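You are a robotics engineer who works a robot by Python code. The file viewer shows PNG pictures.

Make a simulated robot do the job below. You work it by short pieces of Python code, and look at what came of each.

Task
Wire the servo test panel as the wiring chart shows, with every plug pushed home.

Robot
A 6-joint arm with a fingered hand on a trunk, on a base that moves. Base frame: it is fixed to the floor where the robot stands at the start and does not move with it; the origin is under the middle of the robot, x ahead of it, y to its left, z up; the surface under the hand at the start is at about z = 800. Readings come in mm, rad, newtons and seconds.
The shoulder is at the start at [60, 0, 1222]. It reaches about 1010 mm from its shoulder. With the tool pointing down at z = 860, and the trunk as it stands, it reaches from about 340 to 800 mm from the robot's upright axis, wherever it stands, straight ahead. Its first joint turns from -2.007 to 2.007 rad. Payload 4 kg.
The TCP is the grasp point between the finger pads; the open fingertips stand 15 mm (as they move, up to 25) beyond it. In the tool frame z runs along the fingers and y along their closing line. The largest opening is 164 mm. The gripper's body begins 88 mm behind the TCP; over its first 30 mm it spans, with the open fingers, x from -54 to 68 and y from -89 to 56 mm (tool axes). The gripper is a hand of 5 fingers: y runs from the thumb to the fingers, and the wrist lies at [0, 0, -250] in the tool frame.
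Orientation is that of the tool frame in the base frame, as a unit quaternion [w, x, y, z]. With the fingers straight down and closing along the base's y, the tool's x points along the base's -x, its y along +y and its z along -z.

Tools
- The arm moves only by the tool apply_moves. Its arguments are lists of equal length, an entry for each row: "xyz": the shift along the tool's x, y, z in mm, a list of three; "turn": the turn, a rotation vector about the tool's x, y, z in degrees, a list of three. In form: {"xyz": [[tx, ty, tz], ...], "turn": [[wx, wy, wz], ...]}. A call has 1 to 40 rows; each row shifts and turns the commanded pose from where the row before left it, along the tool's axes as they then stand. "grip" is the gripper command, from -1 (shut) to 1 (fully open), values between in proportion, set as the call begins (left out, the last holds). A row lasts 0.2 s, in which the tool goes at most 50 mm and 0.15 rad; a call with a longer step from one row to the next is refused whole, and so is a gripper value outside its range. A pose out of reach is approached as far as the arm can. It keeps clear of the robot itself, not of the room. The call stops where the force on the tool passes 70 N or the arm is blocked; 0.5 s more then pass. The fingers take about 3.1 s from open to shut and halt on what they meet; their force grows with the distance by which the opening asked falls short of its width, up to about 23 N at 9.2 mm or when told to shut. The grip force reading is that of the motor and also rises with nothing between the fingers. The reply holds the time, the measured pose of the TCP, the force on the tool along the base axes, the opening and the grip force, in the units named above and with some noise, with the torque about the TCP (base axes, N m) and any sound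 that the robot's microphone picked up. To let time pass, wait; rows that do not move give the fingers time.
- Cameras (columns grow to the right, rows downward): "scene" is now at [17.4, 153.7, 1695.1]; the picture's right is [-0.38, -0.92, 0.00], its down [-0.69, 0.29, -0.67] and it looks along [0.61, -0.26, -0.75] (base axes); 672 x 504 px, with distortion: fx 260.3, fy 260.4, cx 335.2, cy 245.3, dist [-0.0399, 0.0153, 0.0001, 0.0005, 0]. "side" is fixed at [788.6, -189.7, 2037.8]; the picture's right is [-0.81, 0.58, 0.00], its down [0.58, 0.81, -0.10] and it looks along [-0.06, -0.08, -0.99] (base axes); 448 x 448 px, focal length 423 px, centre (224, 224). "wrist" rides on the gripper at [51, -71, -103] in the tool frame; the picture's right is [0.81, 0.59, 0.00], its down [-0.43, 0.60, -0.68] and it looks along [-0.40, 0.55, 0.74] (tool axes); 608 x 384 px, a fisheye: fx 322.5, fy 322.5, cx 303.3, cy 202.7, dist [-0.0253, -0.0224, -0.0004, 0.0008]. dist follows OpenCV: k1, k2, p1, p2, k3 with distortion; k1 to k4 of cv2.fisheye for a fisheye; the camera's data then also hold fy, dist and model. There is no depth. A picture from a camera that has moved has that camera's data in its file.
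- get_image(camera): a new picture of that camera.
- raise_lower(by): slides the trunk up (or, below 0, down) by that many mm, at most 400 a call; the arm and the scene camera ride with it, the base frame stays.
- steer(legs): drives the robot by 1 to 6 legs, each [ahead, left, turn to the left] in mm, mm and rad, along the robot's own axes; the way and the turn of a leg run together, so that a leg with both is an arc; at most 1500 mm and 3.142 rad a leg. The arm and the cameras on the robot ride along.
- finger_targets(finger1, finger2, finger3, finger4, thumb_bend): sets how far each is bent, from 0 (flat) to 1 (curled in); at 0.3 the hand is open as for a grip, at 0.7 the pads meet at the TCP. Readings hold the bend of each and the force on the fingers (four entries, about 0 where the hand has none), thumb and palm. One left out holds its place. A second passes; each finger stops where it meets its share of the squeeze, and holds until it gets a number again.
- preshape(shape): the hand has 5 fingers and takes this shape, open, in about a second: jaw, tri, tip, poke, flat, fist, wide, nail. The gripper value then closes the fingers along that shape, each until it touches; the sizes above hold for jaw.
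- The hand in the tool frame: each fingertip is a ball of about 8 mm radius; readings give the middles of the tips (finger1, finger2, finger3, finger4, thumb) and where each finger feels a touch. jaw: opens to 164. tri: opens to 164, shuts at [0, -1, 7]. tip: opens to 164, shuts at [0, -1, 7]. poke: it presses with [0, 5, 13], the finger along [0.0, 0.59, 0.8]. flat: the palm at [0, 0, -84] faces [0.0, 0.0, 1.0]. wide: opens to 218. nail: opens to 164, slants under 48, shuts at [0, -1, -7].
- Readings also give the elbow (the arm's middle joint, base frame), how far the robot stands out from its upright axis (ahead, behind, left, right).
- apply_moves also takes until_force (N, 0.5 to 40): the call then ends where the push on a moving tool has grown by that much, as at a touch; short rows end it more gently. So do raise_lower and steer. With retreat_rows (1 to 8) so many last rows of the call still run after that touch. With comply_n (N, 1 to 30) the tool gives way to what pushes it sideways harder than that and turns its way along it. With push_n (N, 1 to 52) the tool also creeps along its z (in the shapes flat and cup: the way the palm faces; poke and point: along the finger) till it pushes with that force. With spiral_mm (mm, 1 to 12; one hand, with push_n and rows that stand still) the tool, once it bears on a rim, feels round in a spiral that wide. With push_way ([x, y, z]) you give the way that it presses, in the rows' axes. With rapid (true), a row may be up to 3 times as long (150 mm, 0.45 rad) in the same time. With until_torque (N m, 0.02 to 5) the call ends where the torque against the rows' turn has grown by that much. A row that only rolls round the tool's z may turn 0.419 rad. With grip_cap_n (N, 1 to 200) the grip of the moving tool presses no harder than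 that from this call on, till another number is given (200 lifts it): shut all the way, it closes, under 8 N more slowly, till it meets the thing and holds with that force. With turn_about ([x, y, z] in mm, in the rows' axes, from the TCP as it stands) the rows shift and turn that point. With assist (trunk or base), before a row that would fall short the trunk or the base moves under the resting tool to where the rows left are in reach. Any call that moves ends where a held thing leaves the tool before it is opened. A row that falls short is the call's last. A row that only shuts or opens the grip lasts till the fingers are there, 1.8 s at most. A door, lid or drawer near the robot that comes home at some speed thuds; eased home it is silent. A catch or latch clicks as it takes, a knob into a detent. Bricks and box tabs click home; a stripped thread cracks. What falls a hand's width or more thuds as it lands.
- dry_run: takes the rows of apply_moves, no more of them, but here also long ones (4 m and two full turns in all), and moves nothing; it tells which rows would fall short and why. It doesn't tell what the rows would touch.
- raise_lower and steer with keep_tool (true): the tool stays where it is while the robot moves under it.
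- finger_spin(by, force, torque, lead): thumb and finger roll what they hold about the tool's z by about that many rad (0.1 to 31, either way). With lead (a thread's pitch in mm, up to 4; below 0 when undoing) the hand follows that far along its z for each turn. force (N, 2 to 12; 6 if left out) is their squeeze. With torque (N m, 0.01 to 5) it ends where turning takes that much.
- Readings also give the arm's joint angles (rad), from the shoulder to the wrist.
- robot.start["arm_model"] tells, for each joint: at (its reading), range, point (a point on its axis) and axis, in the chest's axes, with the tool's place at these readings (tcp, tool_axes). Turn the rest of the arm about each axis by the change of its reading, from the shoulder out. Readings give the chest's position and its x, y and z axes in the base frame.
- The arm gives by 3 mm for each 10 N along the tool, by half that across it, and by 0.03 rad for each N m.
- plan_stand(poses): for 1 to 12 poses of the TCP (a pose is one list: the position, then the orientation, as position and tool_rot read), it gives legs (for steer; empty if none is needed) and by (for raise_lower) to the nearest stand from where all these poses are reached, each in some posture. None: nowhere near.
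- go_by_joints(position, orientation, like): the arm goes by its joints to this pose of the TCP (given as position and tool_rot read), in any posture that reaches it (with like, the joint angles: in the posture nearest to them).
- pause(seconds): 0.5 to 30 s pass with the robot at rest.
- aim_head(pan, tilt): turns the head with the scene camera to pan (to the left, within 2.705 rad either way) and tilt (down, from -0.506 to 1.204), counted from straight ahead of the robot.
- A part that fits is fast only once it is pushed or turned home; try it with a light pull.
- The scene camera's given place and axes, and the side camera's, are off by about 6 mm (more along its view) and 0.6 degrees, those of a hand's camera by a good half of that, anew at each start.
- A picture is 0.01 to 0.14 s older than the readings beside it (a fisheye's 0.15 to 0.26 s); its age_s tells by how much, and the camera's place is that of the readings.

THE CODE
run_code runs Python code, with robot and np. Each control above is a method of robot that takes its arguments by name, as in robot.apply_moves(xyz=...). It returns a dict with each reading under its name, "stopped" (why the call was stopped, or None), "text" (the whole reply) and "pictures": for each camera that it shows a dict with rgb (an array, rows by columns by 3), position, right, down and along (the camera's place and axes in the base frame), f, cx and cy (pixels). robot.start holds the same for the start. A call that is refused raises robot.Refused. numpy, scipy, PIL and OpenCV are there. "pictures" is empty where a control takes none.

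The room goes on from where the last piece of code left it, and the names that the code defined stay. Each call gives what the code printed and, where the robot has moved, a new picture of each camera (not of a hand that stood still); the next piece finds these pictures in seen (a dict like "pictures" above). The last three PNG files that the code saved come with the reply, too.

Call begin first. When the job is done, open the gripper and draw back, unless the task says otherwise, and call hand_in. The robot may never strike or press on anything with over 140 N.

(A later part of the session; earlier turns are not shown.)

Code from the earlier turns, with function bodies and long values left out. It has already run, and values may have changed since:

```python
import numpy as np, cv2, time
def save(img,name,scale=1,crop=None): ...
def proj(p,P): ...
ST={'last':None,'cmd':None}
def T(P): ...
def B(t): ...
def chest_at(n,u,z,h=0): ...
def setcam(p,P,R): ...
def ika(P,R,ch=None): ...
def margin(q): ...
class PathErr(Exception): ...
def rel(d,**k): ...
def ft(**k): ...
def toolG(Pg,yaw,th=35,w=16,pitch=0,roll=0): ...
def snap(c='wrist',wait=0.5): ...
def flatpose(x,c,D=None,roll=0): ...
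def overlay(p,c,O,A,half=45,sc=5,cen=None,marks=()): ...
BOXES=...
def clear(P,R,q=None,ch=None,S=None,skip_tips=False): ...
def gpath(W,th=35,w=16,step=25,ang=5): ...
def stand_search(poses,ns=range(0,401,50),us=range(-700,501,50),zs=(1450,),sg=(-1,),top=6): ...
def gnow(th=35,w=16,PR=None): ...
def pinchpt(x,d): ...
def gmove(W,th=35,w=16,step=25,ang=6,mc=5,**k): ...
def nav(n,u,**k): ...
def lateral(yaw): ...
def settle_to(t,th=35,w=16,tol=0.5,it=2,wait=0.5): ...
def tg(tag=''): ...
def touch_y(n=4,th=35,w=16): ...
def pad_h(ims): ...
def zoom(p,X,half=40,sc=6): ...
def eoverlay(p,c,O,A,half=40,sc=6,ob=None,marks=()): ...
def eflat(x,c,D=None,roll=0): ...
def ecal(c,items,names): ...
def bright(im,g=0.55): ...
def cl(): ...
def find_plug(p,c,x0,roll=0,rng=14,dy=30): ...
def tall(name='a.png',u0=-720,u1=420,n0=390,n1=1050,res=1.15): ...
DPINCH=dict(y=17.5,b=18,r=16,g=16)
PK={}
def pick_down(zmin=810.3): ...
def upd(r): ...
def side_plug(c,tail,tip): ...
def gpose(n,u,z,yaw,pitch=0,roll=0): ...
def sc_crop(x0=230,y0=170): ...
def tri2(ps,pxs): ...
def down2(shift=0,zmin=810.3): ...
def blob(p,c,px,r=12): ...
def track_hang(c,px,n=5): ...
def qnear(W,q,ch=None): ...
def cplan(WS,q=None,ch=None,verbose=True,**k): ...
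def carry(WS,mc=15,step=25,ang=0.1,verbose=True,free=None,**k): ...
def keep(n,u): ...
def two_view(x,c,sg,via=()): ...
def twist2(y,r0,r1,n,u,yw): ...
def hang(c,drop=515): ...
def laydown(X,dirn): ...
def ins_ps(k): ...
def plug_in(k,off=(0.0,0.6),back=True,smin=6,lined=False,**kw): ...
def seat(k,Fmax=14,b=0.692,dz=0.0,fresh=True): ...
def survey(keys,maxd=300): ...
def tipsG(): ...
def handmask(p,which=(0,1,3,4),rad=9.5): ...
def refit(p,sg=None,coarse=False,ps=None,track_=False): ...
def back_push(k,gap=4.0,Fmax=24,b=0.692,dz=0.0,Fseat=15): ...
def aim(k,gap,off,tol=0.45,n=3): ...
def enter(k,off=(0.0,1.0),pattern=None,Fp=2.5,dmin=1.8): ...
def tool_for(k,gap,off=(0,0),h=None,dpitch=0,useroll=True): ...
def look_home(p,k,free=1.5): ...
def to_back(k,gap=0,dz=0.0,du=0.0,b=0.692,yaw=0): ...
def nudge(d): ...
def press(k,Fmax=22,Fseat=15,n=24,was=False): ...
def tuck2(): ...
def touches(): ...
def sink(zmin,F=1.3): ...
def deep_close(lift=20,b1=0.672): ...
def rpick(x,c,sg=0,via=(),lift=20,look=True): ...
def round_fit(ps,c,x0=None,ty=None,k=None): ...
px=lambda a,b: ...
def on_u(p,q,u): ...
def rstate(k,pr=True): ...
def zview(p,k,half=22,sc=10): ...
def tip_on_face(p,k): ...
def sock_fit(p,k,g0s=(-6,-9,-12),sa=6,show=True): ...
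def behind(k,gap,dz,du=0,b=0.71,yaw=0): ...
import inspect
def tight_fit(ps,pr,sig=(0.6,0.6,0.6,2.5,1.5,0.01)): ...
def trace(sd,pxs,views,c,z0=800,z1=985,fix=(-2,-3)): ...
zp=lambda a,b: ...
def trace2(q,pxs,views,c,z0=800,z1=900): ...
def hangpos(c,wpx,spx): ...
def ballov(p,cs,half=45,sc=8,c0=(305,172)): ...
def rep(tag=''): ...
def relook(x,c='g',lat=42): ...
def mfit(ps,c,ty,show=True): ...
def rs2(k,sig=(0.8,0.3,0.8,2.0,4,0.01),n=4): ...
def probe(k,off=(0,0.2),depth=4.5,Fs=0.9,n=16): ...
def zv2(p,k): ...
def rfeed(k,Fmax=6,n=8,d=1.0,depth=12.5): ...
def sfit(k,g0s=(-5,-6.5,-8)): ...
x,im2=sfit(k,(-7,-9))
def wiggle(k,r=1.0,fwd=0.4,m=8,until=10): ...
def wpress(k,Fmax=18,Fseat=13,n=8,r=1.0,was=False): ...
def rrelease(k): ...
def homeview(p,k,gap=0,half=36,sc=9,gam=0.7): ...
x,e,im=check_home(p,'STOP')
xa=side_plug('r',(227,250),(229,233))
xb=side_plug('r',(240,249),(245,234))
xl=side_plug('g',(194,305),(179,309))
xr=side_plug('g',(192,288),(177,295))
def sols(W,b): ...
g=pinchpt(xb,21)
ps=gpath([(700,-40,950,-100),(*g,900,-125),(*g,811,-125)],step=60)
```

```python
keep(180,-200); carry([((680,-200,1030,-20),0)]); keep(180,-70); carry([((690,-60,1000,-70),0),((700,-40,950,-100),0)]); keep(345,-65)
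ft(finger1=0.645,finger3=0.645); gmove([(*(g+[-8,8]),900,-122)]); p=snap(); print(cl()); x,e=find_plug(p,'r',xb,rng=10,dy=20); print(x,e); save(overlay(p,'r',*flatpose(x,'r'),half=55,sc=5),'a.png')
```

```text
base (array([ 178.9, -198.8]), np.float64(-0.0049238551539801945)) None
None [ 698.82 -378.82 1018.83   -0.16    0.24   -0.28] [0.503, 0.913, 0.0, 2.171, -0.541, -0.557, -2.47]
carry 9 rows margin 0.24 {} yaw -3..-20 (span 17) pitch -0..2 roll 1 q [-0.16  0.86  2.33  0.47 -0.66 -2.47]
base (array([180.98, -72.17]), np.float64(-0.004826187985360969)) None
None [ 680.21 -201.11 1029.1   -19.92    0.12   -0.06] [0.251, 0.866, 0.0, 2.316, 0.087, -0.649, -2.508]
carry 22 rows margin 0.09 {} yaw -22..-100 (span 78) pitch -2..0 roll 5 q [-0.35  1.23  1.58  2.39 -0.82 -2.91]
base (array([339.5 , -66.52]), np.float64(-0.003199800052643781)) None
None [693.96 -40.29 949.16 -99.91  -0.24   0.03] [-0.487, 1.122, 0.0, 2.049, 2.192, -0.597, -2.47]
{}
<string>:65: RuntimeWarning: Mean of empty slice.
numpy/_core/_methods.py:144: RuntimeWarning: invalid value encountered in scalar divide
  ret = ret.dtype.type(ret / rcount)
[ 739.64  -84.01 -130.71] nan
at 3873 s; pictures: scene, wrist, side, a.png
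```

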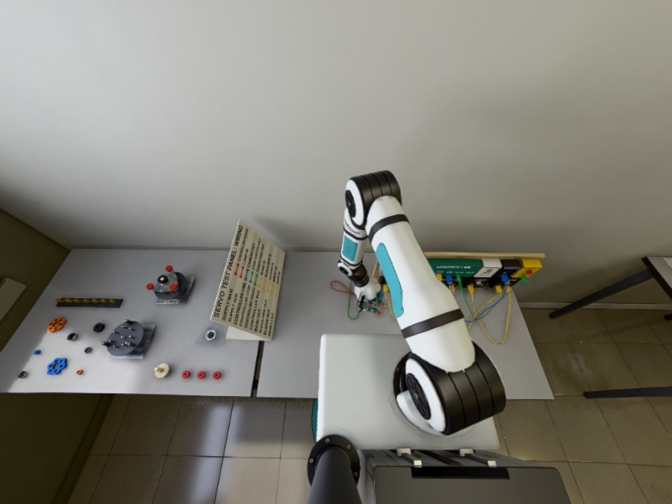

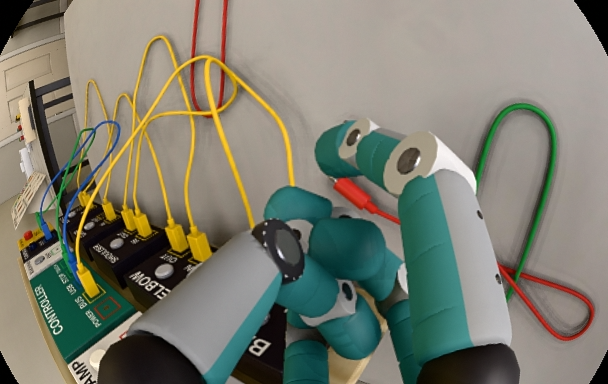

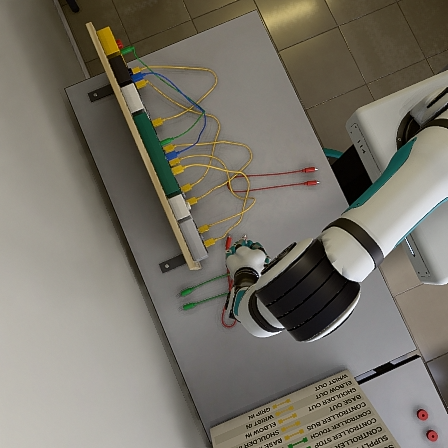

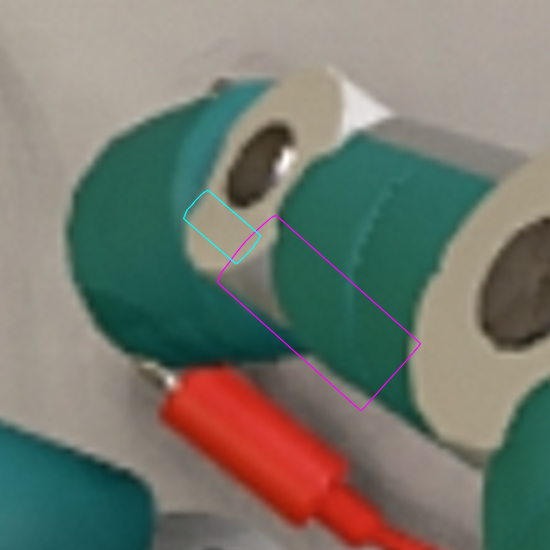

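```python
def viewpose(x,c,yaws,zs=(850,870),mc=14,rng=70):
    g=pinchpt(x,21); pts=np.array([B([*pinchpt(x,d),806.5]) for d in (-12,0,27,36)]); q=dict(snap(wait=0)); out=[]
    for yw in yaws:
      for z in zs:
        for dn in range(-rng,rng+1,10):
          for du in range(-rng,rng+1,10):
            PR=gpose(g[0]+dn,g[1]+du,z,yw); setcam(q,*PR); uv=proj(q,pts)
            ok=all((v[1]>25 and v[0]>100 and v[0]<480 and (v[1]<105 or (v[0]<300 and v[1]<172))) for v in uv)
            if ok: out.append((np.linalg.norm(q['position']-pts[1])+0.3*np.hypot(dn,du),g[0]+dn,g[1]+du,z,yw))
    out.sort()
    for o in out:
        if min(clear(*gpose(*o[1:])).values())>mc: return o[1:]
v=viewpose(xb,'r',(-122,-112)); print(v)
gmove([(v[0],v[1],900,v[3]),v]); p=snap(); print(cl()); x,e=find_plug(p,'r',xb,rng=10,dy=20); print(x,e); save(overlay(p,'r',*flatpose(x,'r'),half=55,sc=6),'a.png')
```

```text
(np.float64(774.7222531289639), np.float64(-43.23703360022133), 850, -112)
{'mods': 20.5}
[ 720.79  -79.36 -132.55] 0.057584332664592765
at 3875 s; pictures: scene, wrist, side, a.png
```

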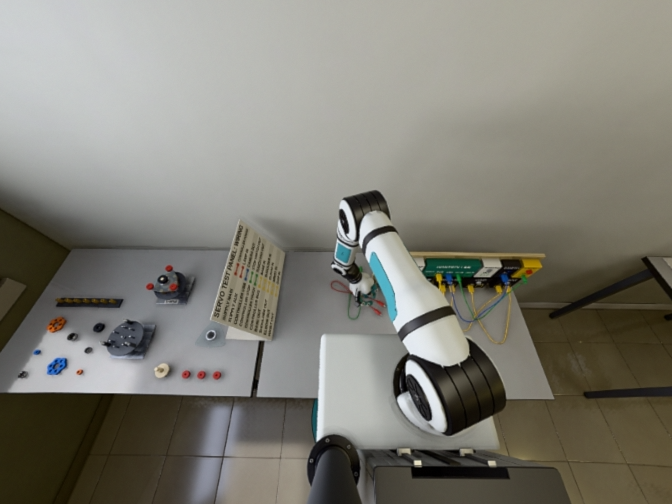

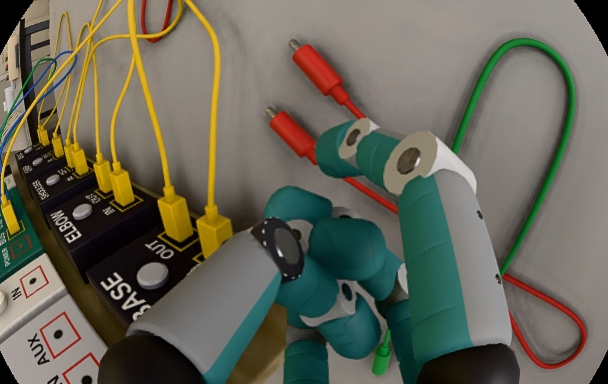

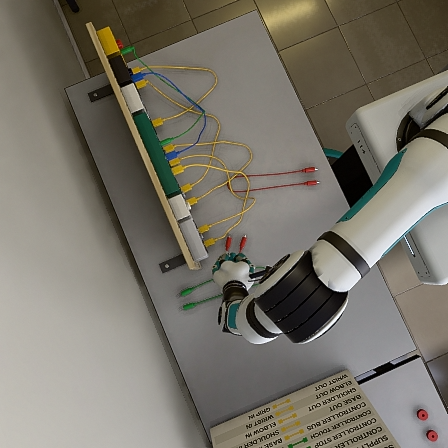

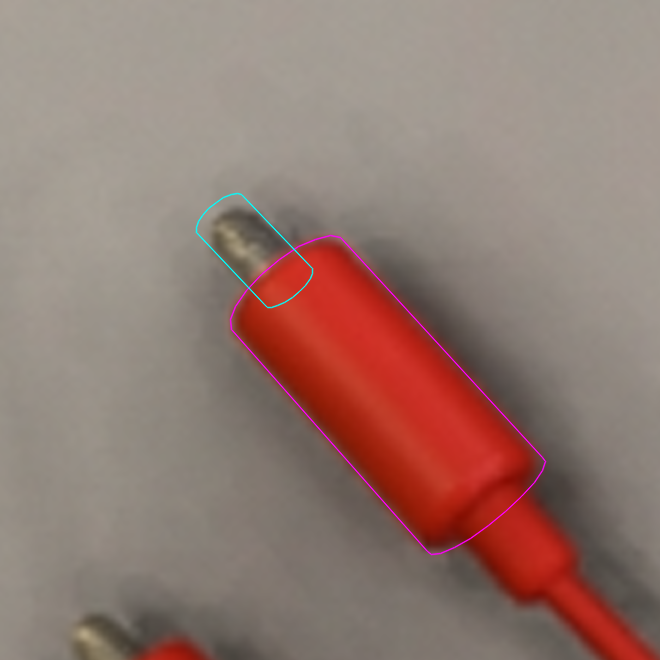

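```python
xs,obs=ecal('r',[(p,x,None)],['L','W','tl','tw','tc']); im0=bright(eoverlay(p,'r',*eflat(xs[0],'r'),half=45,sc=6,ob=obs[0]),.8)
def seat(Fz=5.0,n=7):
    for i in range(n):
        rel([0,0,-0.9]); r=upd(robot.pause(seconds=0.5))
        if T(r['mean force'])[2]>Fz or gnow()[2]<807.3: break
    rep('seated')
def dpick(lift=14):
    im=pick_down(); ft(finger1=0.665,finger3=0.665); ft(finger1=0.8,finger3=0.8); rep('closed'); seat(); rel([0,0,3],step=1); rel([0,0,lift],step=4); rep('lifted'); return im
PK.update(x=np.r_[x[:2],x[2]],c='r',roll=0,p=p); g=pinchpt(x,21); print(g,{a:round(b) for a,b in clear(*gpose(*g,811,x[2])).items() if b<30})
gmove([(*(g+[-5,5]),850,-122),(*g,843,x[2])],step=10)
im=dpick(); im2=mfit([snap()],'r',touch_y(4)); save(pad_h([im0,im,im2]),'a.png')
```

```text
{'L': 27.7, 'W': 12.79, 'H': 12.79, 'c': 0.7, 'tl': 9.15, 'tw': 5.4, 'th': 5.4, 'tc': 1.26} 0.14290753413858118
[ 720.7   -79.71 -132.5 ]
[734.99 -63.89] {'table': 3, 'mods': 15, 'pBASE_IN': 22}
down at [736.1  -65.32 812.99] want [734.99 -63.89] touch [(3, np.float64(813.1))] F [-1.01, -0.45, 2.71]
closed b 0.7 0.71 f1 [  1.5 -10.1   4.2] f3 [0.8 9.7 4.8] ff 6.8 6.8 T [(1, [3.4, -6.4, -4.2]), (3, [2.8, 5.4, -2.8])] F [ 0.1 -0.6 -0.2] z 813.1
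seated b 0.71 0.71 f1 [ 2.4 -9.6  6.4] f3 [2.  9.6 6.9] ff 8.8 7.8 T [(1, [4.8, -6.0, 0.2]), (3, [3.0, 5.6, -0.7])] F [-0.1  1.   4.8] z 808.1
lifted b 0.73 0.73 f1 [ 2.  -6.2  9.4] f3 [-2.6  5.9  5.6] ff 0.1 0.0 T [] F [-0.3  0.2 -0. ] z 823.1
Traceback (most recent call last):
  File "code288", line 11, in <module>
    im=dpick(); im2=mfit([snap()],'r',touch_y(4)); save(pad_h([im0,im,im2]),'a.png')
                    ~~~~^^^^^^^^^^^^^^^^^^^^^^^^^
  File "code270", line 3, in mfit
    m=ty.mean(0); d=ty[1]-ty[0]; yw=-np.degrees(np.arctan2(d[0],d[1])); res=[]
      ^^^^^^^
AttributeError: 'NoneType' object has no attribute 'mean'
at 3899 s; pictures: scene, wrist, side
```

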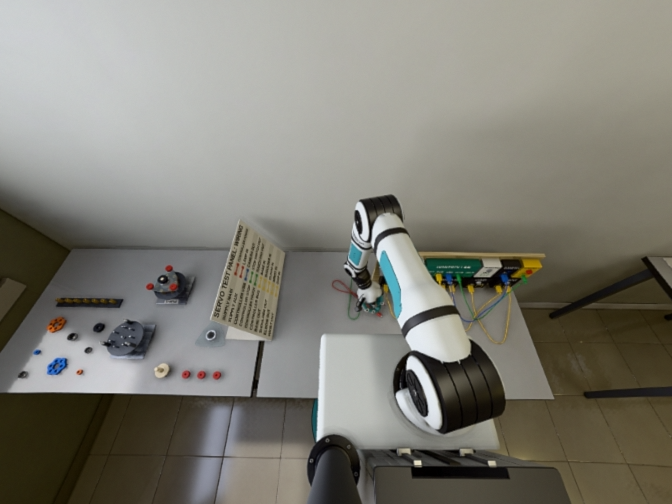

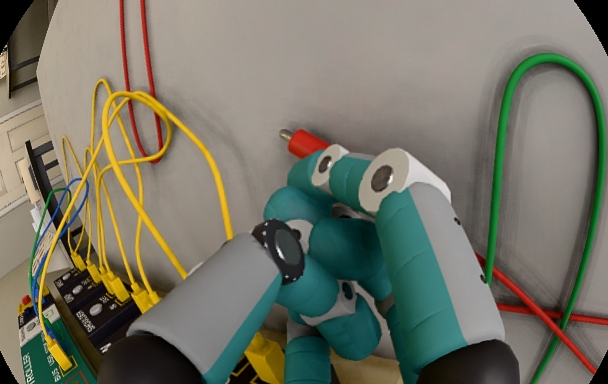

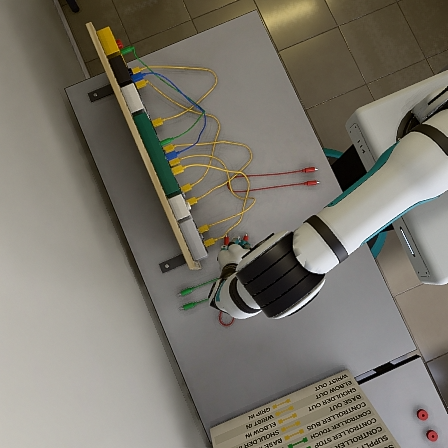

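```python
ft(finger1=0.657,finger3=0.657); gmove([(*g,850,x[2]),v],step=10); p=snap(); x,e=find_plug(p,'r',x,rng=14,dy=30); print(x,e); xa,e=find_plug(p,'r',xa,rng=10,dy=20); print(xa,e)
PK.update(x=x,c='r',roll=0,p=p); g=pinchpt(x,21); print(g,{a:round(b) for a,b in clear(*gpose(*g,811,x[2])).items() if b<30}); print('lateral dist to other',(pinchpt(xa,21)-g)@lateral(x[2]))
save(overlay(p,'r',*flatpose(x,'r'),half=70,sc=5),'a.png')
```

```text
[ 714.99  -81.54 -128.56] 0.056189687587835914
[ 768.37 -102.67 -114.66] 0.05705953921394387
[728.08 -65.12] {'table': 3, 'mods': 24, 'pBASE_IN': 28}
lateral dist to other 49.869441921164054
at 3906 s; pictures: scene, wrist, side, a.png
```

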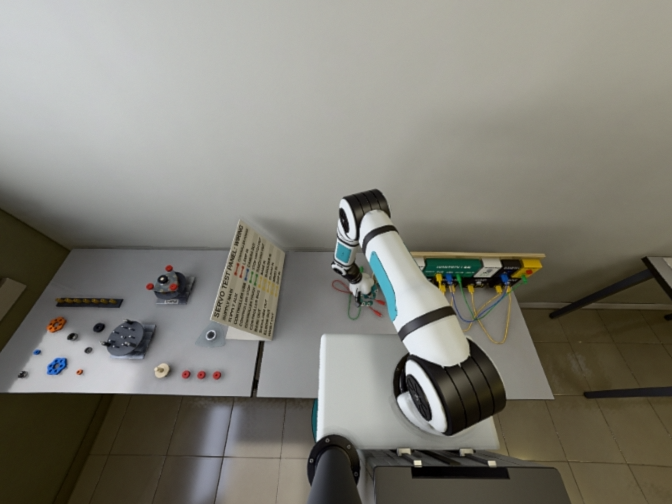

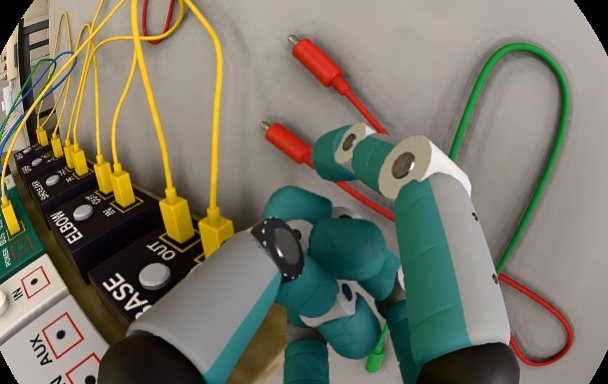

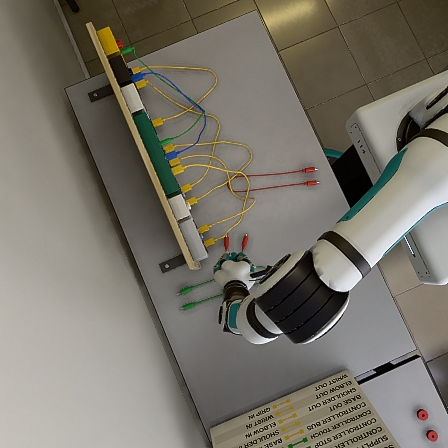

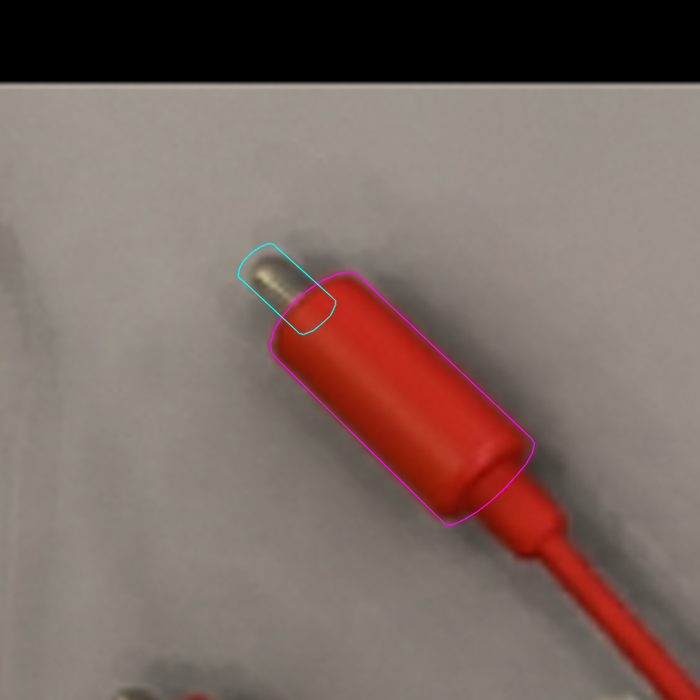

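```python
gmove([(*(g+[-3,3]),850,-122),(*g,843,x[2])],step=10)
def go_down(Fp=1.5):
    x,c=PK['x'],PK['c']; g=pinchpt(x,DPINCH[c]); gmove([(*g,843,x[2]),(*g,826,x[2])]); settle_to([*g,826],tol=0.7); rel([0,0,813.5-gnow()[2]],step=1.5,until_force=1.6)
    for i in range(8):
        r=upd(robot.pause(seconds=0.5))
        if T(r['mean force'])[2]>Fp: break
        nudge([0,0,-0.8])
    rep('down'); print('   off',(gnow()[:2]-g).round(1))
    if gnow()[2]>812.3: raise PathErr('stopped high')
go_down(); ft(finger1=0.8,finger3=0.8); rep('closed'); rep('closed')
for i in range(3): rel([0,0,2],step=1); rep('up')
upd(robot.pause(seconds=20)); rep('20s')
```

```text
down b 0.65 0.65 f1 [ -1.1 -17.2  -0.3] f3 [-0.9 17.2 -0. ] ff 2.1 1.8 T [(1, [0.2, -14.4, -9.5]), (3, [1.8, 13.8, -10.6])] F [-0.2 -1.2  3.8] z 810.2
   off [-1.  -0.1]
closed b 0.69 0.7 f1 [  0.7 -12.3   2.6] f3 [ 0.5 11.2  2.5] ff 2.9 2.8 T [(1, [0.7, -6.6, 1.1]), (3, [1.1, 4.5, 1.5])] F [ 0.3 -0.4 -0.5] z 808.0
closed b 0.69 0.7 f1 [  0.7 -12.3   2.6] f3 [ 0.5 11.2  2.5] ff 2.9 2.8 T [(1, [0.8, -7.3, 1.1]), (3, [1.0, 6.1, 1.2])] F [-0.  -0.2  0.7] z 808.0
up b 0.69 0.7 f1 [  0.7 -12.3   2.6] f3 [ 0.5 11.2  2.5] ff 2.9 2.8 T [(1, [1.7, -7.0, 1.5]), (3, [1.1, 5.1, 0.9])] F [ 0.3  0.2 -0. ] z 810.3
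up b 0.69 0.7 f1 [  0.7 -12.3   2.6] f3 [ 0.5 11.2  2.5] ff 2.9 2.8 T [(1, [1.1, -6.9, 1.3]), (3, [1.3, 5.5, 1.1])] F [ 0.1  0.2 -0.3] z 813.1
up b 0.69 0.7 f1 [  0.7 -12.3   2.6] f3 [ 0.5 11.2  2.5] ff 2.9 2.8 T [(1, [0.7, -7.5, 1.6]), (3, [0.4, 5.5, 0.7])] F [ 0.3 -0.  -0.3] z 814.0
20s b 0.69 0.7 f1 [  0.7 -12.3   2.6] f3 [ 0.5 11.2  2.5] ff 2.9 2.8 T [(1, [1.0, -7.1, 0.7]), (3, [0.6, 5.9, 1.8])] F [ 0.2  0.1 -0.2] z 814.0
at 3946 s; pictures: scene, wrist, side
```

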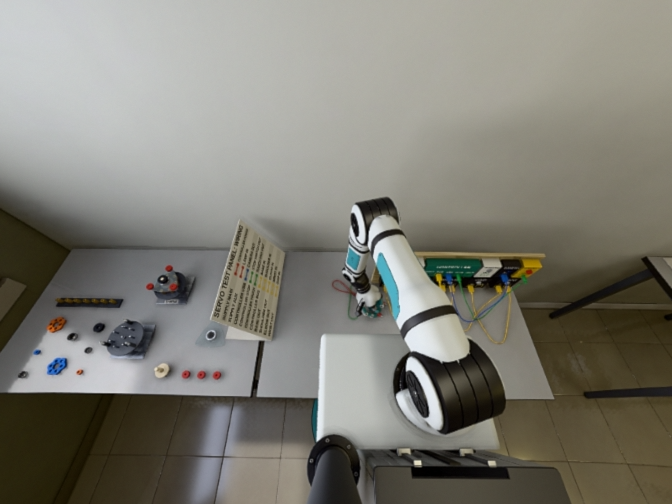

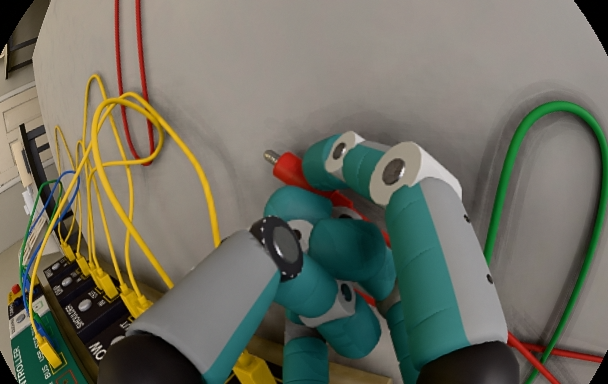

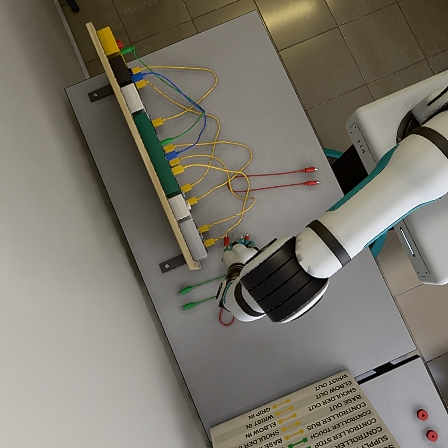

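```python
def touch_down(Fp=1.0,z0=809.5):
    rel([0,0,z0-gnow()[2]],step=1.5,until_force=1.6)
    for i in range(8):
        r=upd(robot.pause(seconds=0.5))
        if T(r['mean force'])[2]>Fp: break
        nudge([0,0,-0.7])
    rep('touch')
touch_down(); ft(finger1=0.8,finger3=0.8); rep('closed'); rep('closed')
for i in range(3): rel([0,0,2],step=1); rep('up')
upd(robot.pause(seconds=20)); rep('20s')
```

```text
touch b 0.69 0.7 f1 [  0.7 -12.3   2.6] f3 [ 0.5 11.2  2.5] ff 3.3 3.6 T [(1, [1.3, -6.4, 1.7]), (3, [1.1, 5.9, 1.1])] F [ 0.2 -0.2  1.2] z 807.1
closed b 0.7 0.7 f1 [  1.7 -11.4   4. ] f3 [1.7 9.8 4.2] ff 7.2 7.0 T [(1, [1.8, -6.1, 2.8]), (3, [1.1, 4.4, 3.6])] F [-0.1  0.5 -0.2] z 806.6
closed b 0.7 0.7 f1 [  1.7 -11.4   4. ] f3 [1.7 9.8 4.2] ff 7.0 7.0 T [(1, [1.9, -6.3, 3.4]), (3, [1.4, 4.8, 3.2])] F [ 0.4 -0.1  0.4] z 806.6
up b 0.7 0.7 f1 [  1.7 -11.4   4. ] f3 [1.7 9.8 4.2] ff 7.1 7.0 T [(1, [2.0, -6.3, 3.4]), (3, [1.7, 5.8, 3.2])] F [-0.   0.6 -0.2] z 808.8
up b 0.7 0.7 f1 [  1.7 -11.4   4. ] f3 [1.7 9.8 4.2] ff 7.1 7.0 T [(1, [1.9, -6.1, 2.7]), (3, [1.3, 4.9, 2.5])] F [-0.  -0.  -0.2] z 811.0
up b 0.7 0.7 f1 [  1.2 -12.3   3.9] f3 [1.7 9.8 4.2] ff 7.1 7.0 T [(1, [1.4, -5.7, 3.3]), (3, [1.3, 5.5, 2.4])] F [-0.2  0.  -0. ] z 812.6
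20s b 0.7 0.7 f1 [  1.7 -11.6   4.7] f3 [1.7 9.8 4.2] ff 7.2 7.0 T [(1, [0.9, -6.6, 3.3]), (3, [1.3, 5.5, 3.0])] F [ 0.2  0.2 -0.2] z 812.6
at 3977 s; pictures: scene, wrist, side
```

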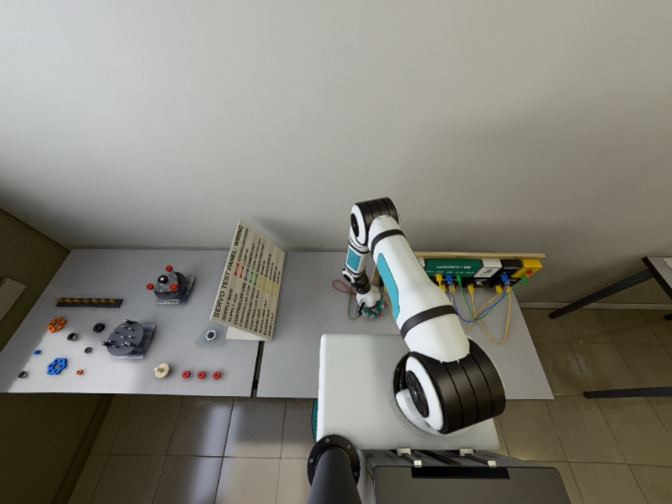

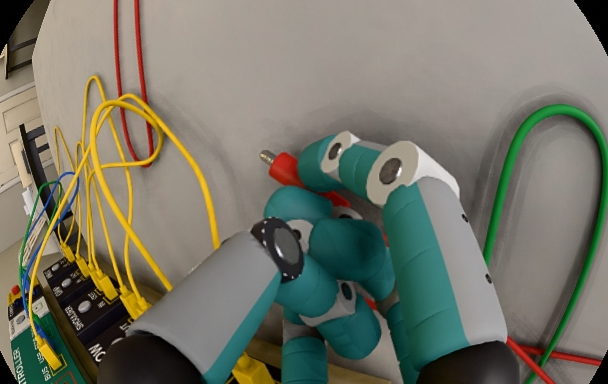

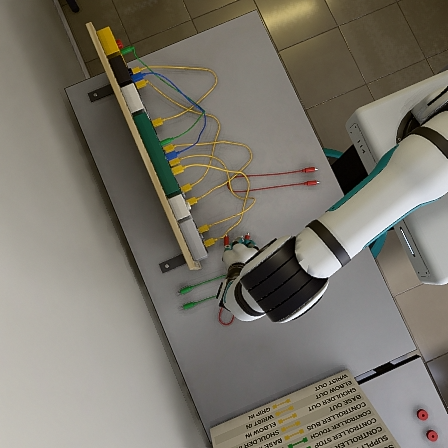

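```python
rel([0,0,14],step=4); save(mfit([snap()],'r',touch_y(4)),'a.png')
for b in [(200,-50),(100,100),(50,100),(0,150),(0,-100),(-50,0)]:
    print(b)
    for W in [(680,-20,920,-95),(640,10,1000,-60),(620,20,1100,-35,-3),(610,30,1180,-15,-8),(600,30,1290,5,-15),(600,30,1375,25,-25)]:
        print('   ',W,[s for s in sols(W,b) if s[1][4]<0])
```

```text
fit [21.1 -0.3  0.8  0.4 -1.2  0. ] e 0.25 n 93
  fit [21.1 -0.3  0.8  0.5 -0.7  0. ] e 0.25 n 93
  fit [21.1 -0.3  0.8  0.5 -0.8  0. ] e 0.25 n 93
(200, -50)
    (680, -20, 920, -95) [(0.21, [-0.38, 1.26, 1.68, 2.25, -0.72, -2.79])]
    (640, 10, 1000, -60) [(0.42, [-0.54, 0.97, 2.15, 1.61, -0.61, -2.55])]
    (620, 20, 1100, -35, -3) [(0.07, [-0.59, 0.64, 2.49, 1.21, -0.66, -2.52])]
    (610, 30, 1180, -15, -8) [(-0.16, [-0.59, 0.33, 2.73, 0.92, -0.7, -2.61])]
    (600, 30, 1290, 5, -15) [(-0.38, [-0.4, -0.27, 2.94, 0.59, -0.44, -2.85])]
    (600, 30, 1375, 25, -25) [(-0.4, [0.09, -0.63, 2.96, -1.23, -0.48, -1.6])]
(100, 100)
    (680, -20, 920, -95) [(-0.07, [-0.04, 1.33, 1.44, 2.14, -0.74, -3.07])]
    (640, 10, 1000, -60) [(0.26, [-0.08, 1.0, 2.01, 1.32, -0.56, -2.74])]
    (620, 20, 1100, -35, -3) [(0.21, [-0.02, 0.67, 2.36, 0.74, -0.57, -2.64])]
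    (610, 30, 1180, -15, -8) [(0.01, [0.09, 0.4, 2.56, 0.22, -0.56, -2.57])]
    (600, 30, 1290, 5, -15) [(-0.09, [0.34, 0.02, 2.65, -0.75, -0.48, -2.1])]
    (600, 30, 1375, 25, -25) [(0.01, [0.59, -0.07, 2.56, -1.5, -0.84, -1.74])]
(50, 100)
    (680, -20, 920, -95) [(-0.05, [-0.04, 1.41, 1.23, 2.25, -0.82, 3.05])]
    (640, 10, 1000, -60) [(0.05, [-0.07, 1.04, 1.85, 1.49, -0.54, -2.95])]
    (620, 20, 1100, -35, -3) [(0.22, [-0.02, 0.71, 2.21, 0.86, -0.5, -2.78])]
    (610, 30, 1180, -15, -8) [(0.15, [0.08, 0.46, 2.41, 0.27, -0.48, -2.62])]
    (600, 30, 1290, 5, -15) [(0.05, [0.28, 0.13, 2.52, -0.71, -0.44, -2.09])]
    (600, 30, 1375, 25, -25) [(0.13, [0.51, 0.04, 2.43, -1.44, -0.79, -1.73])]
(0, 150)
    (680, -20, 920, -95) [(0.15, [0.04, 1.53, 0.95, 2.31, -0.89, 2.85])]
    (640, 10, 1000, -60) [(-0.11, [0.03, 1.09, 1.69, 1.58, -0.51, 3.11])]
    (620, 20, 1100, -35, -3) [(0.09, [0.1, 0.77, 2.05, 0.86, -0.41, -2.91])]
    (610, 30, 1180, -15, -8) [(0.32, [0.19, 0.53, 2.25, 0.12, -0.39, -2.58])]
    (600, 30, 1290, 5, -15) [(0.24, [0.37, 0.26, 2.33, -0.95, -0.43, -1.92])]
    (600, 30, 1375, 25, -25) [(0.34, [0.56, 0.2, 2.23, -1.53, -0.81, -1.66])]
(0, -100)
    (680, -20, 920, -95) [(0.04, [-0.34, 1.67, 0.65, 2.54, -1.18, 2.96])]
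    (640, 10, 1000, -60) [(0.0, [-0.43, 1.17, 1.5, 2.1, -0.72, 3.0])]
    (620, 20, 1100, -35, -3) [(-0.07, [-0.45, 0.83, 1.91, 1.64, -0.57, 3.07])]
    (610, 30, 1180, -15, -8) [(-0.08, [-0.42, 0.58, 2.15, 1.16, -0.49, -3.09])]
    (600, 30, 1290, 5, -15) [(0.14, [-0.31, 0.24, 2.35, 0.52, -0.35, -2.86])]
    (600, 30, 1375, 25, -25) [(0.16, [-0.11, 0.07, 2.4, -0.7, -0.45, -2.03])]
(-50, 0)
    (680, -20, 920, -95) []
    (640, 10, 1000, -60) [(0.12, [-0.23, 1.19, 1.44, 2.02, -0.65, 2.88])]
    (620, 20, 1100, -35, -3) [(-0.01, [-0.22, 0.85, 1.86, 1.48, -0.47, 3.01])]
    (610, 30, 1180, -15, -8) [(-0.01, [-0.17, 0.6, 2.09, 0.87, -0.38, -3.02])]
    (600, 30, 1290, 5, -15) [(0.31, [-0.03, 0.31, 2.25, -0.14, -0.29, -2.41])]
    (600, 30, 1375, 25, -25) [(0.32, [0.16, 0.19, 2.25, -1.15, -0.56, -1.76])]
at 3981 s; pictures: scene, wrist, side, a.png
```

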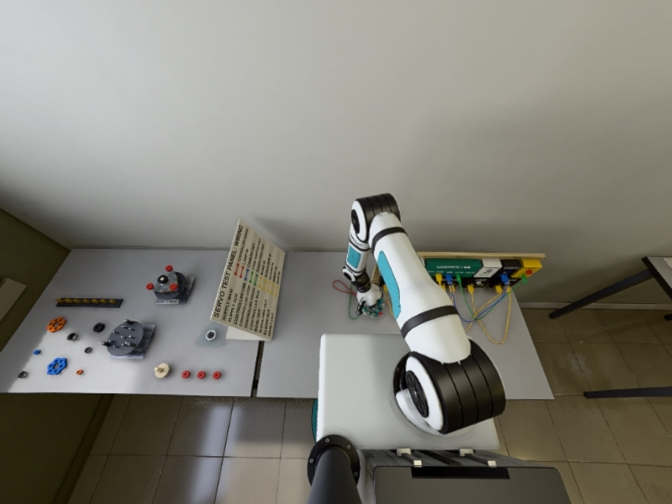

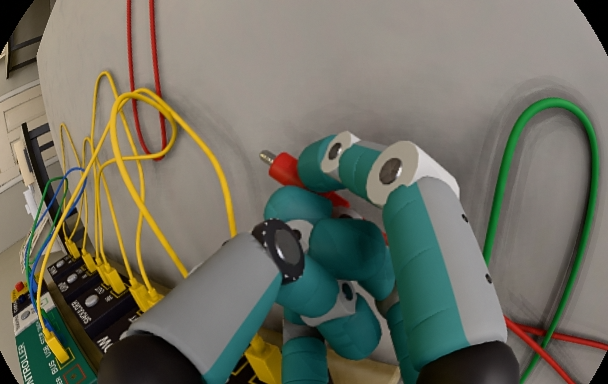

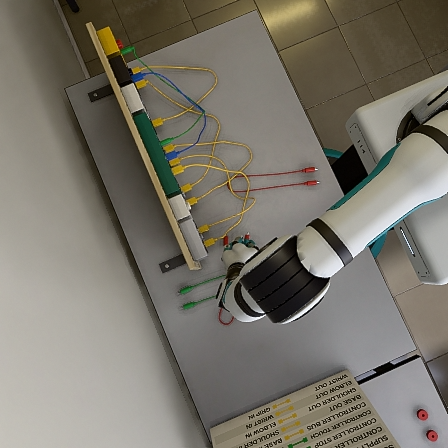

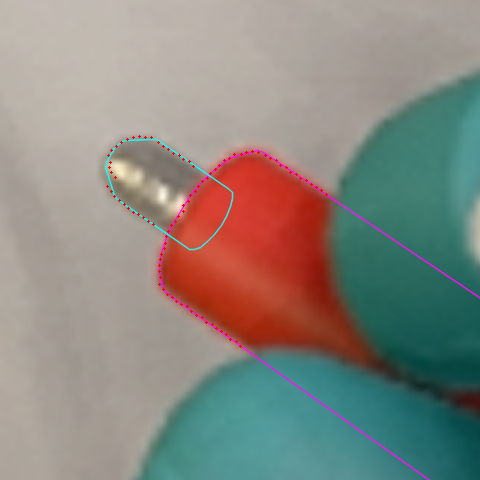

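```python
gmove([(705,-45,880,-112),(690,-25,920,-95)],step=8); keep(200,-50); gmove([(650,5,1000,-60)],step=8); rep(); nav(100,60,keep_tool=True); tall('a.png',u0=-300,u1=300,res=1.3)
```

```text
base (array([205.38, -51.41]), np.float64(-0.0032979260353326323)) None
None [693.93 -25.79 920.94 -94.91   0.21  -0.16] [-0.367, 1.255, 0.0, 1.669, 2.257, -0.724, -2.815]
 b 0.7 0.7 f1 [  1.7 -11.6   4.7] f3 [1.  9.2 4.8] ff 6.7 6.7 T [(1, [1.5, -5.8, 3.4]), (3, [0.5, 5.2, 2.0])] F [-0.   0.2 -0.2] z 999.6
   [3993.6] heard: thud
base (array([174.24, -16.25]), np.float64(-0.0018660057547945363)) stopped in leg 1: the held thing left the tool; the commanded pose is now the measured one
at 3994 s; pictures: scene, wrist, side, a.png
```

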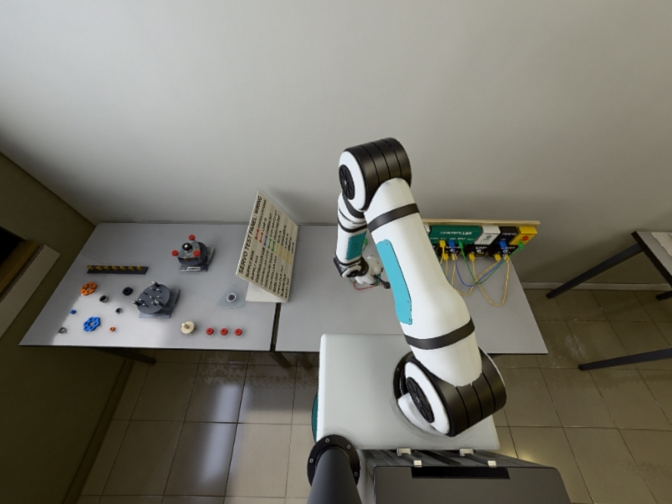

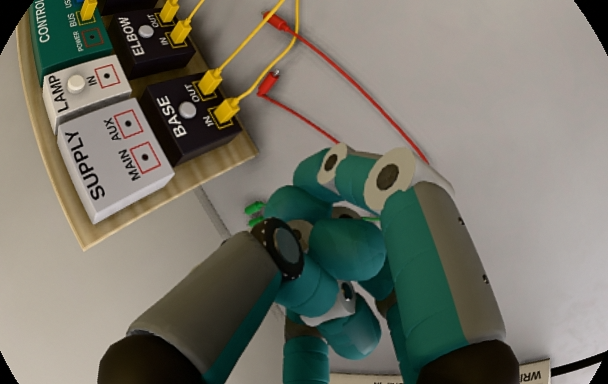

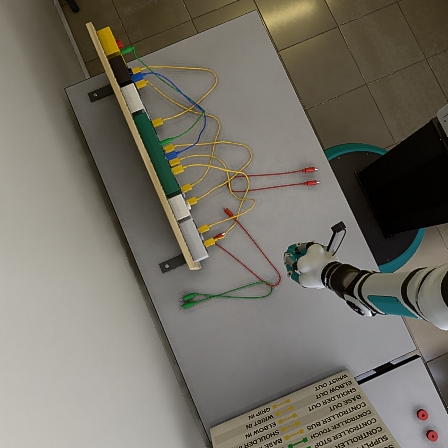

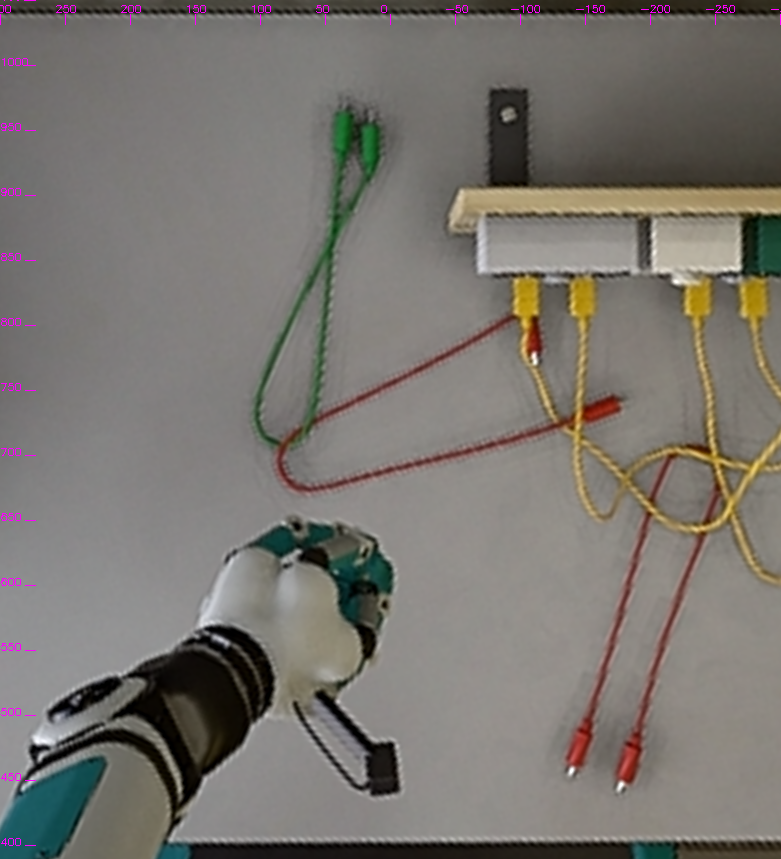

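```python
tg(); ft(finger1=0.645,finger3=0.645)
gmove([(700,140,930,-40),(700,125,870,-10)],step=15); p=snap(); save(bright(cv2.resize(p['rgb'],None,fx=2,fy=2,interpolation=cv2.INTER_CUBIC),.85),'a.png'); print(ST['last']['joint angles'])
```

```text
b [0.72, 0.82, 0.73, 0.93, 1.0] f3 [-0.7   4.37  6.11] f1 [ 0.7  -5.97  6.96] ff [0.0, 0.0, 0.1, 0.0, 0.1]
[-0.476, 1.349, 0.0, 1.854, 0.599, -0.667, -2.449]
at 3999 s; pictures: scene, wrist, side, a.png
```

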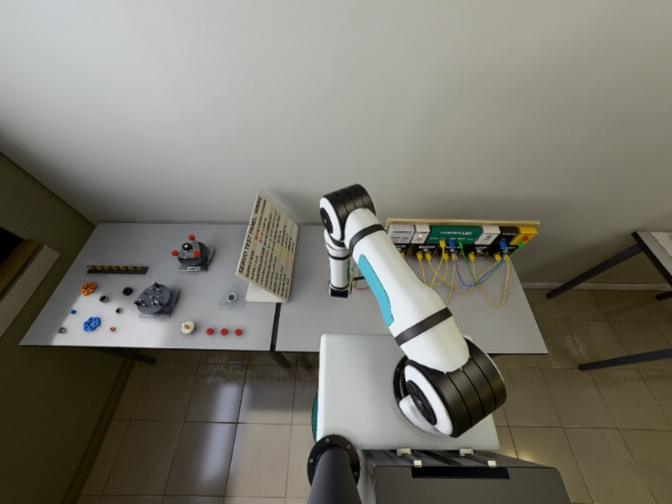

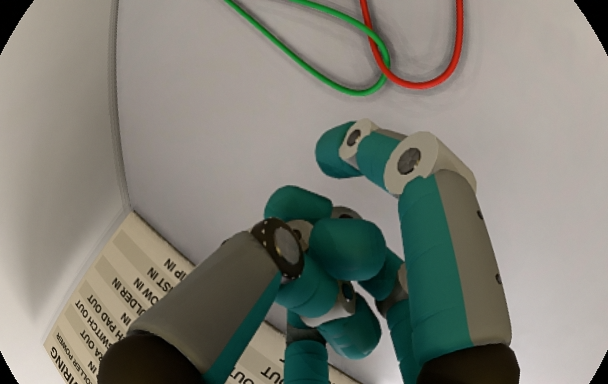

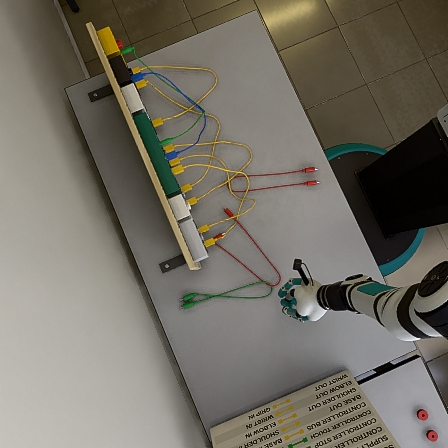

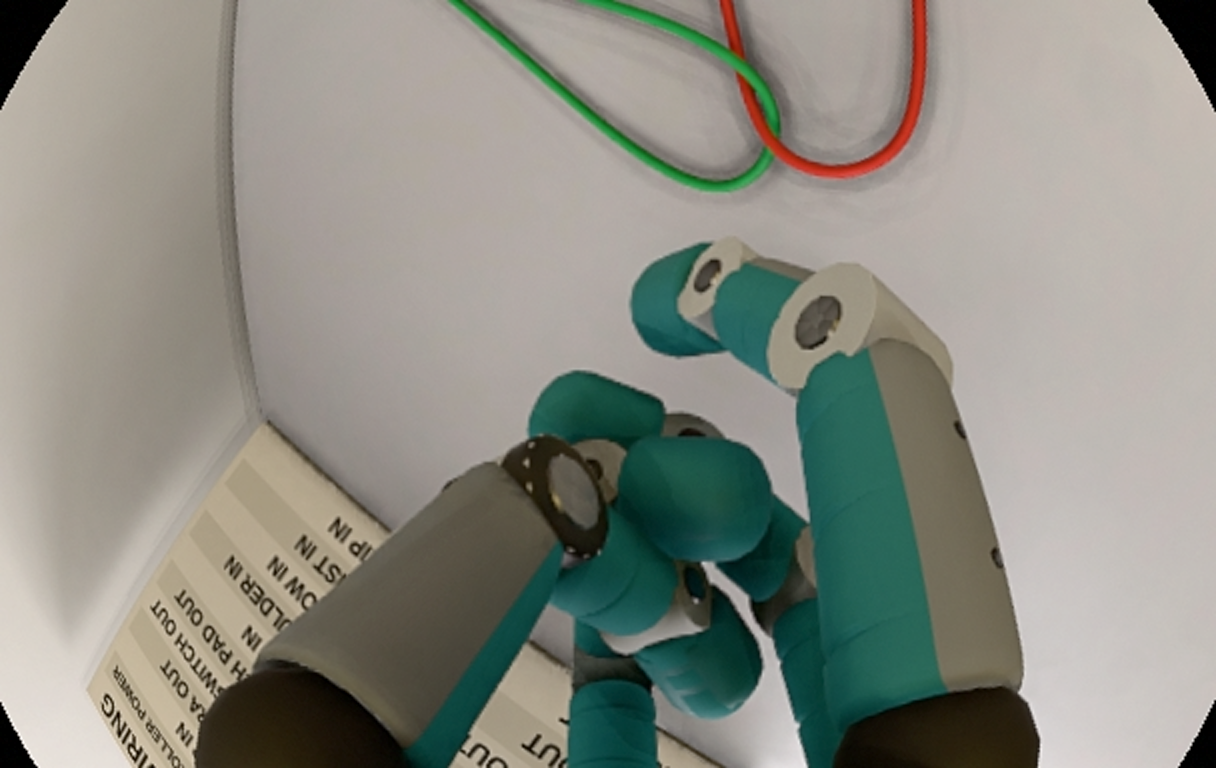

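```python
qa=p; gmove([(720,125,850,-10)],step=15); qb=snap(); gmove([(680,130,850,15)],step=15); qc=snap(); gmove([(690,130,860,-30)],step=15); qd=snap()
trace2(qa,[(a/2,b/2) for a,b in [(728,20),(750,105),(790,160),(835,172),(885,155),(915,100),(920,30)]],[qb,qc,qd],'r',z1=840)
trace2(qa,[(a/2,b/2) for a,b in [(660,22),(740,65),(775,120),(720,186),(640,150)]],[qb,qc,qd],'g',z1=840)
```

```text
(np.int64(365), np.int64(12)) [([728.0, 50.0, 802.0], 0.88), ([729.0, 50.0, 800.0], 0.0), ([728.0, 50.0, 804.0], 0.81)]
(np.int64(377), np.int64(56)) [([711.0, 72.0, 812.0], 0.89), ([712.0, 72.0, 812.0], 0.89), ([713.0, 72.0, 808.0], 0.82)]
(np.int64(392), np.int64(77)) [([702.0, 81.0, 806.0], 0.9), ([702.0, 81.0, 806.0], 0.9), ([700.0, 80.0, 814.0], 0.82)]
(np.int64(420), np.int64(86)) [([687.0, 81.0, 803.0], 0.92), ([686.0, 80.0, 805.0], 0.91), ([685.0, 79.0, 813.0], 0.87)]
(np.int64(440), np.int64(79)) [([677.0, 72.0, 808.0], 0.92), ([677.0, 72.0, 809.0], 0.92), ([677.0, 72.0, 810.0], 0.87)]
(np.int64(457), np.int64(51)) [([673.0, 55.0, 806.0], 0.91), ([673.0, 55.0, 808.0], 0.92), ([673.0, 55.0, 806.0], 0.87)]
(np.int64(459), np.int64(11)) [([677.0, 34.0, 809.0], 0.89), ([677.0, 34.0, 809.0], 0.92), ([678.0, 33.0, 800.0], 0.0)]
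(np.int64(326), np.int64(9)) [([734.0, 52.0, 835.0], 0.85), ([754.0, 53.0, 800.0], 0.0), ([746.0, 53.0, 814.0], 0.74)]
(np.int64(372), np.int64(34)) [([716.0, 60.0, 815.0], 0.89), ([718.0, 61.0, 810.0], 0.89), ([717.0, 61.0, 812.0], 0.79)]
(np.int64(386), np.int64(58)) [([708.0, 72.0, 809.0], 0.88), ([709.0, 72.0, 804.0], 0.89), ([708.0, 72.0, 808.0], 0.81)]
(np.int64(364), np.int64(92)) [([717.0, 96.0, 803.0], 0.85), ([716.0, 95.0, 806.0], 0.83), ([716.0, 95.0, 806.0], 0.79)]
(np.int64(324), np.int64(79)) [([745.0, 97.0, 802.0], 0.81), ([743.0, 96.0, 804.0], 0.8), ([741.0, 95.0, 809.0], 0.73)]
at 4004 s; pictures: scene, wrist, side
```

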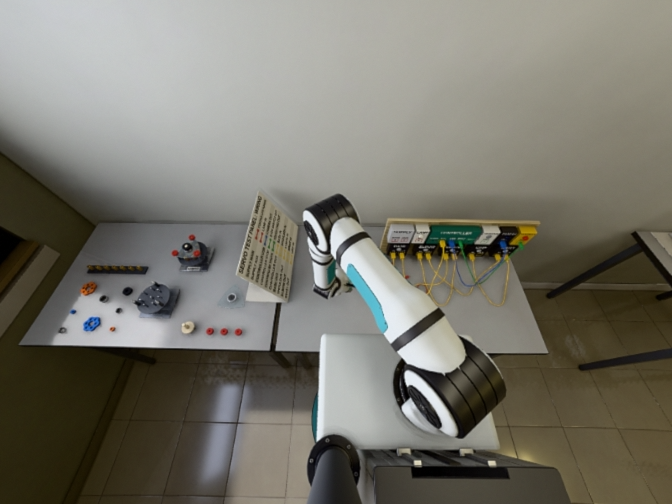

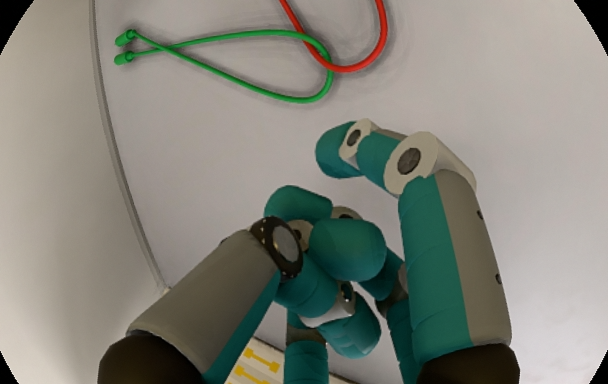

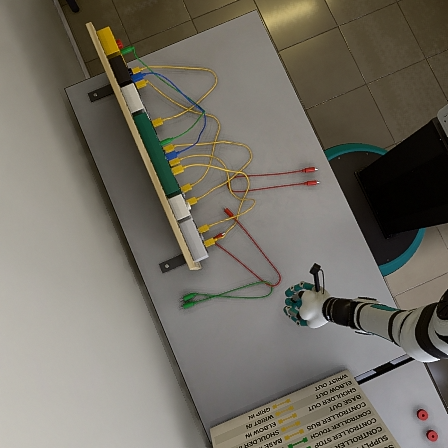

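```python
def cable_grab(n,u,yaw,N=0.725,Fp=2.0,b0=0.66):
    if abs(ST['last']['bend'][0]-b0)>0.008: ft(finger1=b0,finger3=b0)
    gmove([(n,u,843,yaw),(n,u,826,yaw)],step=12); settle_to([n,u,826],tol=0.8); rel([0,0,813.5-gnow()[2]],step=1.5,until_force=1.6)
    for i in range(8):
        r=upd(robot.pause(seconds=0.5))
        if T(r['mean force'])[2]>Fp: break
        nudge([0,0,-0.8])
    rep('down'); s1=snap(wait=0); ft(finger1=N,finger3=N); rep('closed'); rel([0,0,15],step=3); rep('up'); s2=snap(wait=0)
    save(pad_h([bright(zoom(q,(330,160),110,3),.8) for q in (s1,s2)]),'a.png')
cable_grab(681,77,28)
```

```text
down b 0.66 0.67 f1 [  0.5 -15.8   0.5] f3 [-0.4 14.3 -0.7] ff 1.8 2.8 T [(1, [2.6, -11.5, -10.3]), (3, [1.4, 10.9, -9.9])] F [-0.3 -0.1  4.4] z 810.3
closed b 0.7 0.7 f1 [ 3.3 -8.2  0.9] f3 [2.7 9.4 2.9] ff 0.0 0.1 T [] F [ 0.5 -0.3 -0. ] z 808.8
up b 0.7 0.7 f1 [ 2.6 -8.1  1.7] f3 [2.7 9.4 2.9] ff 0.1 0.1 T [] F [ 0.1 -0.4  0.2] z 825.2
at 4021 s; pictures: scene, wrist, side, a.png
```

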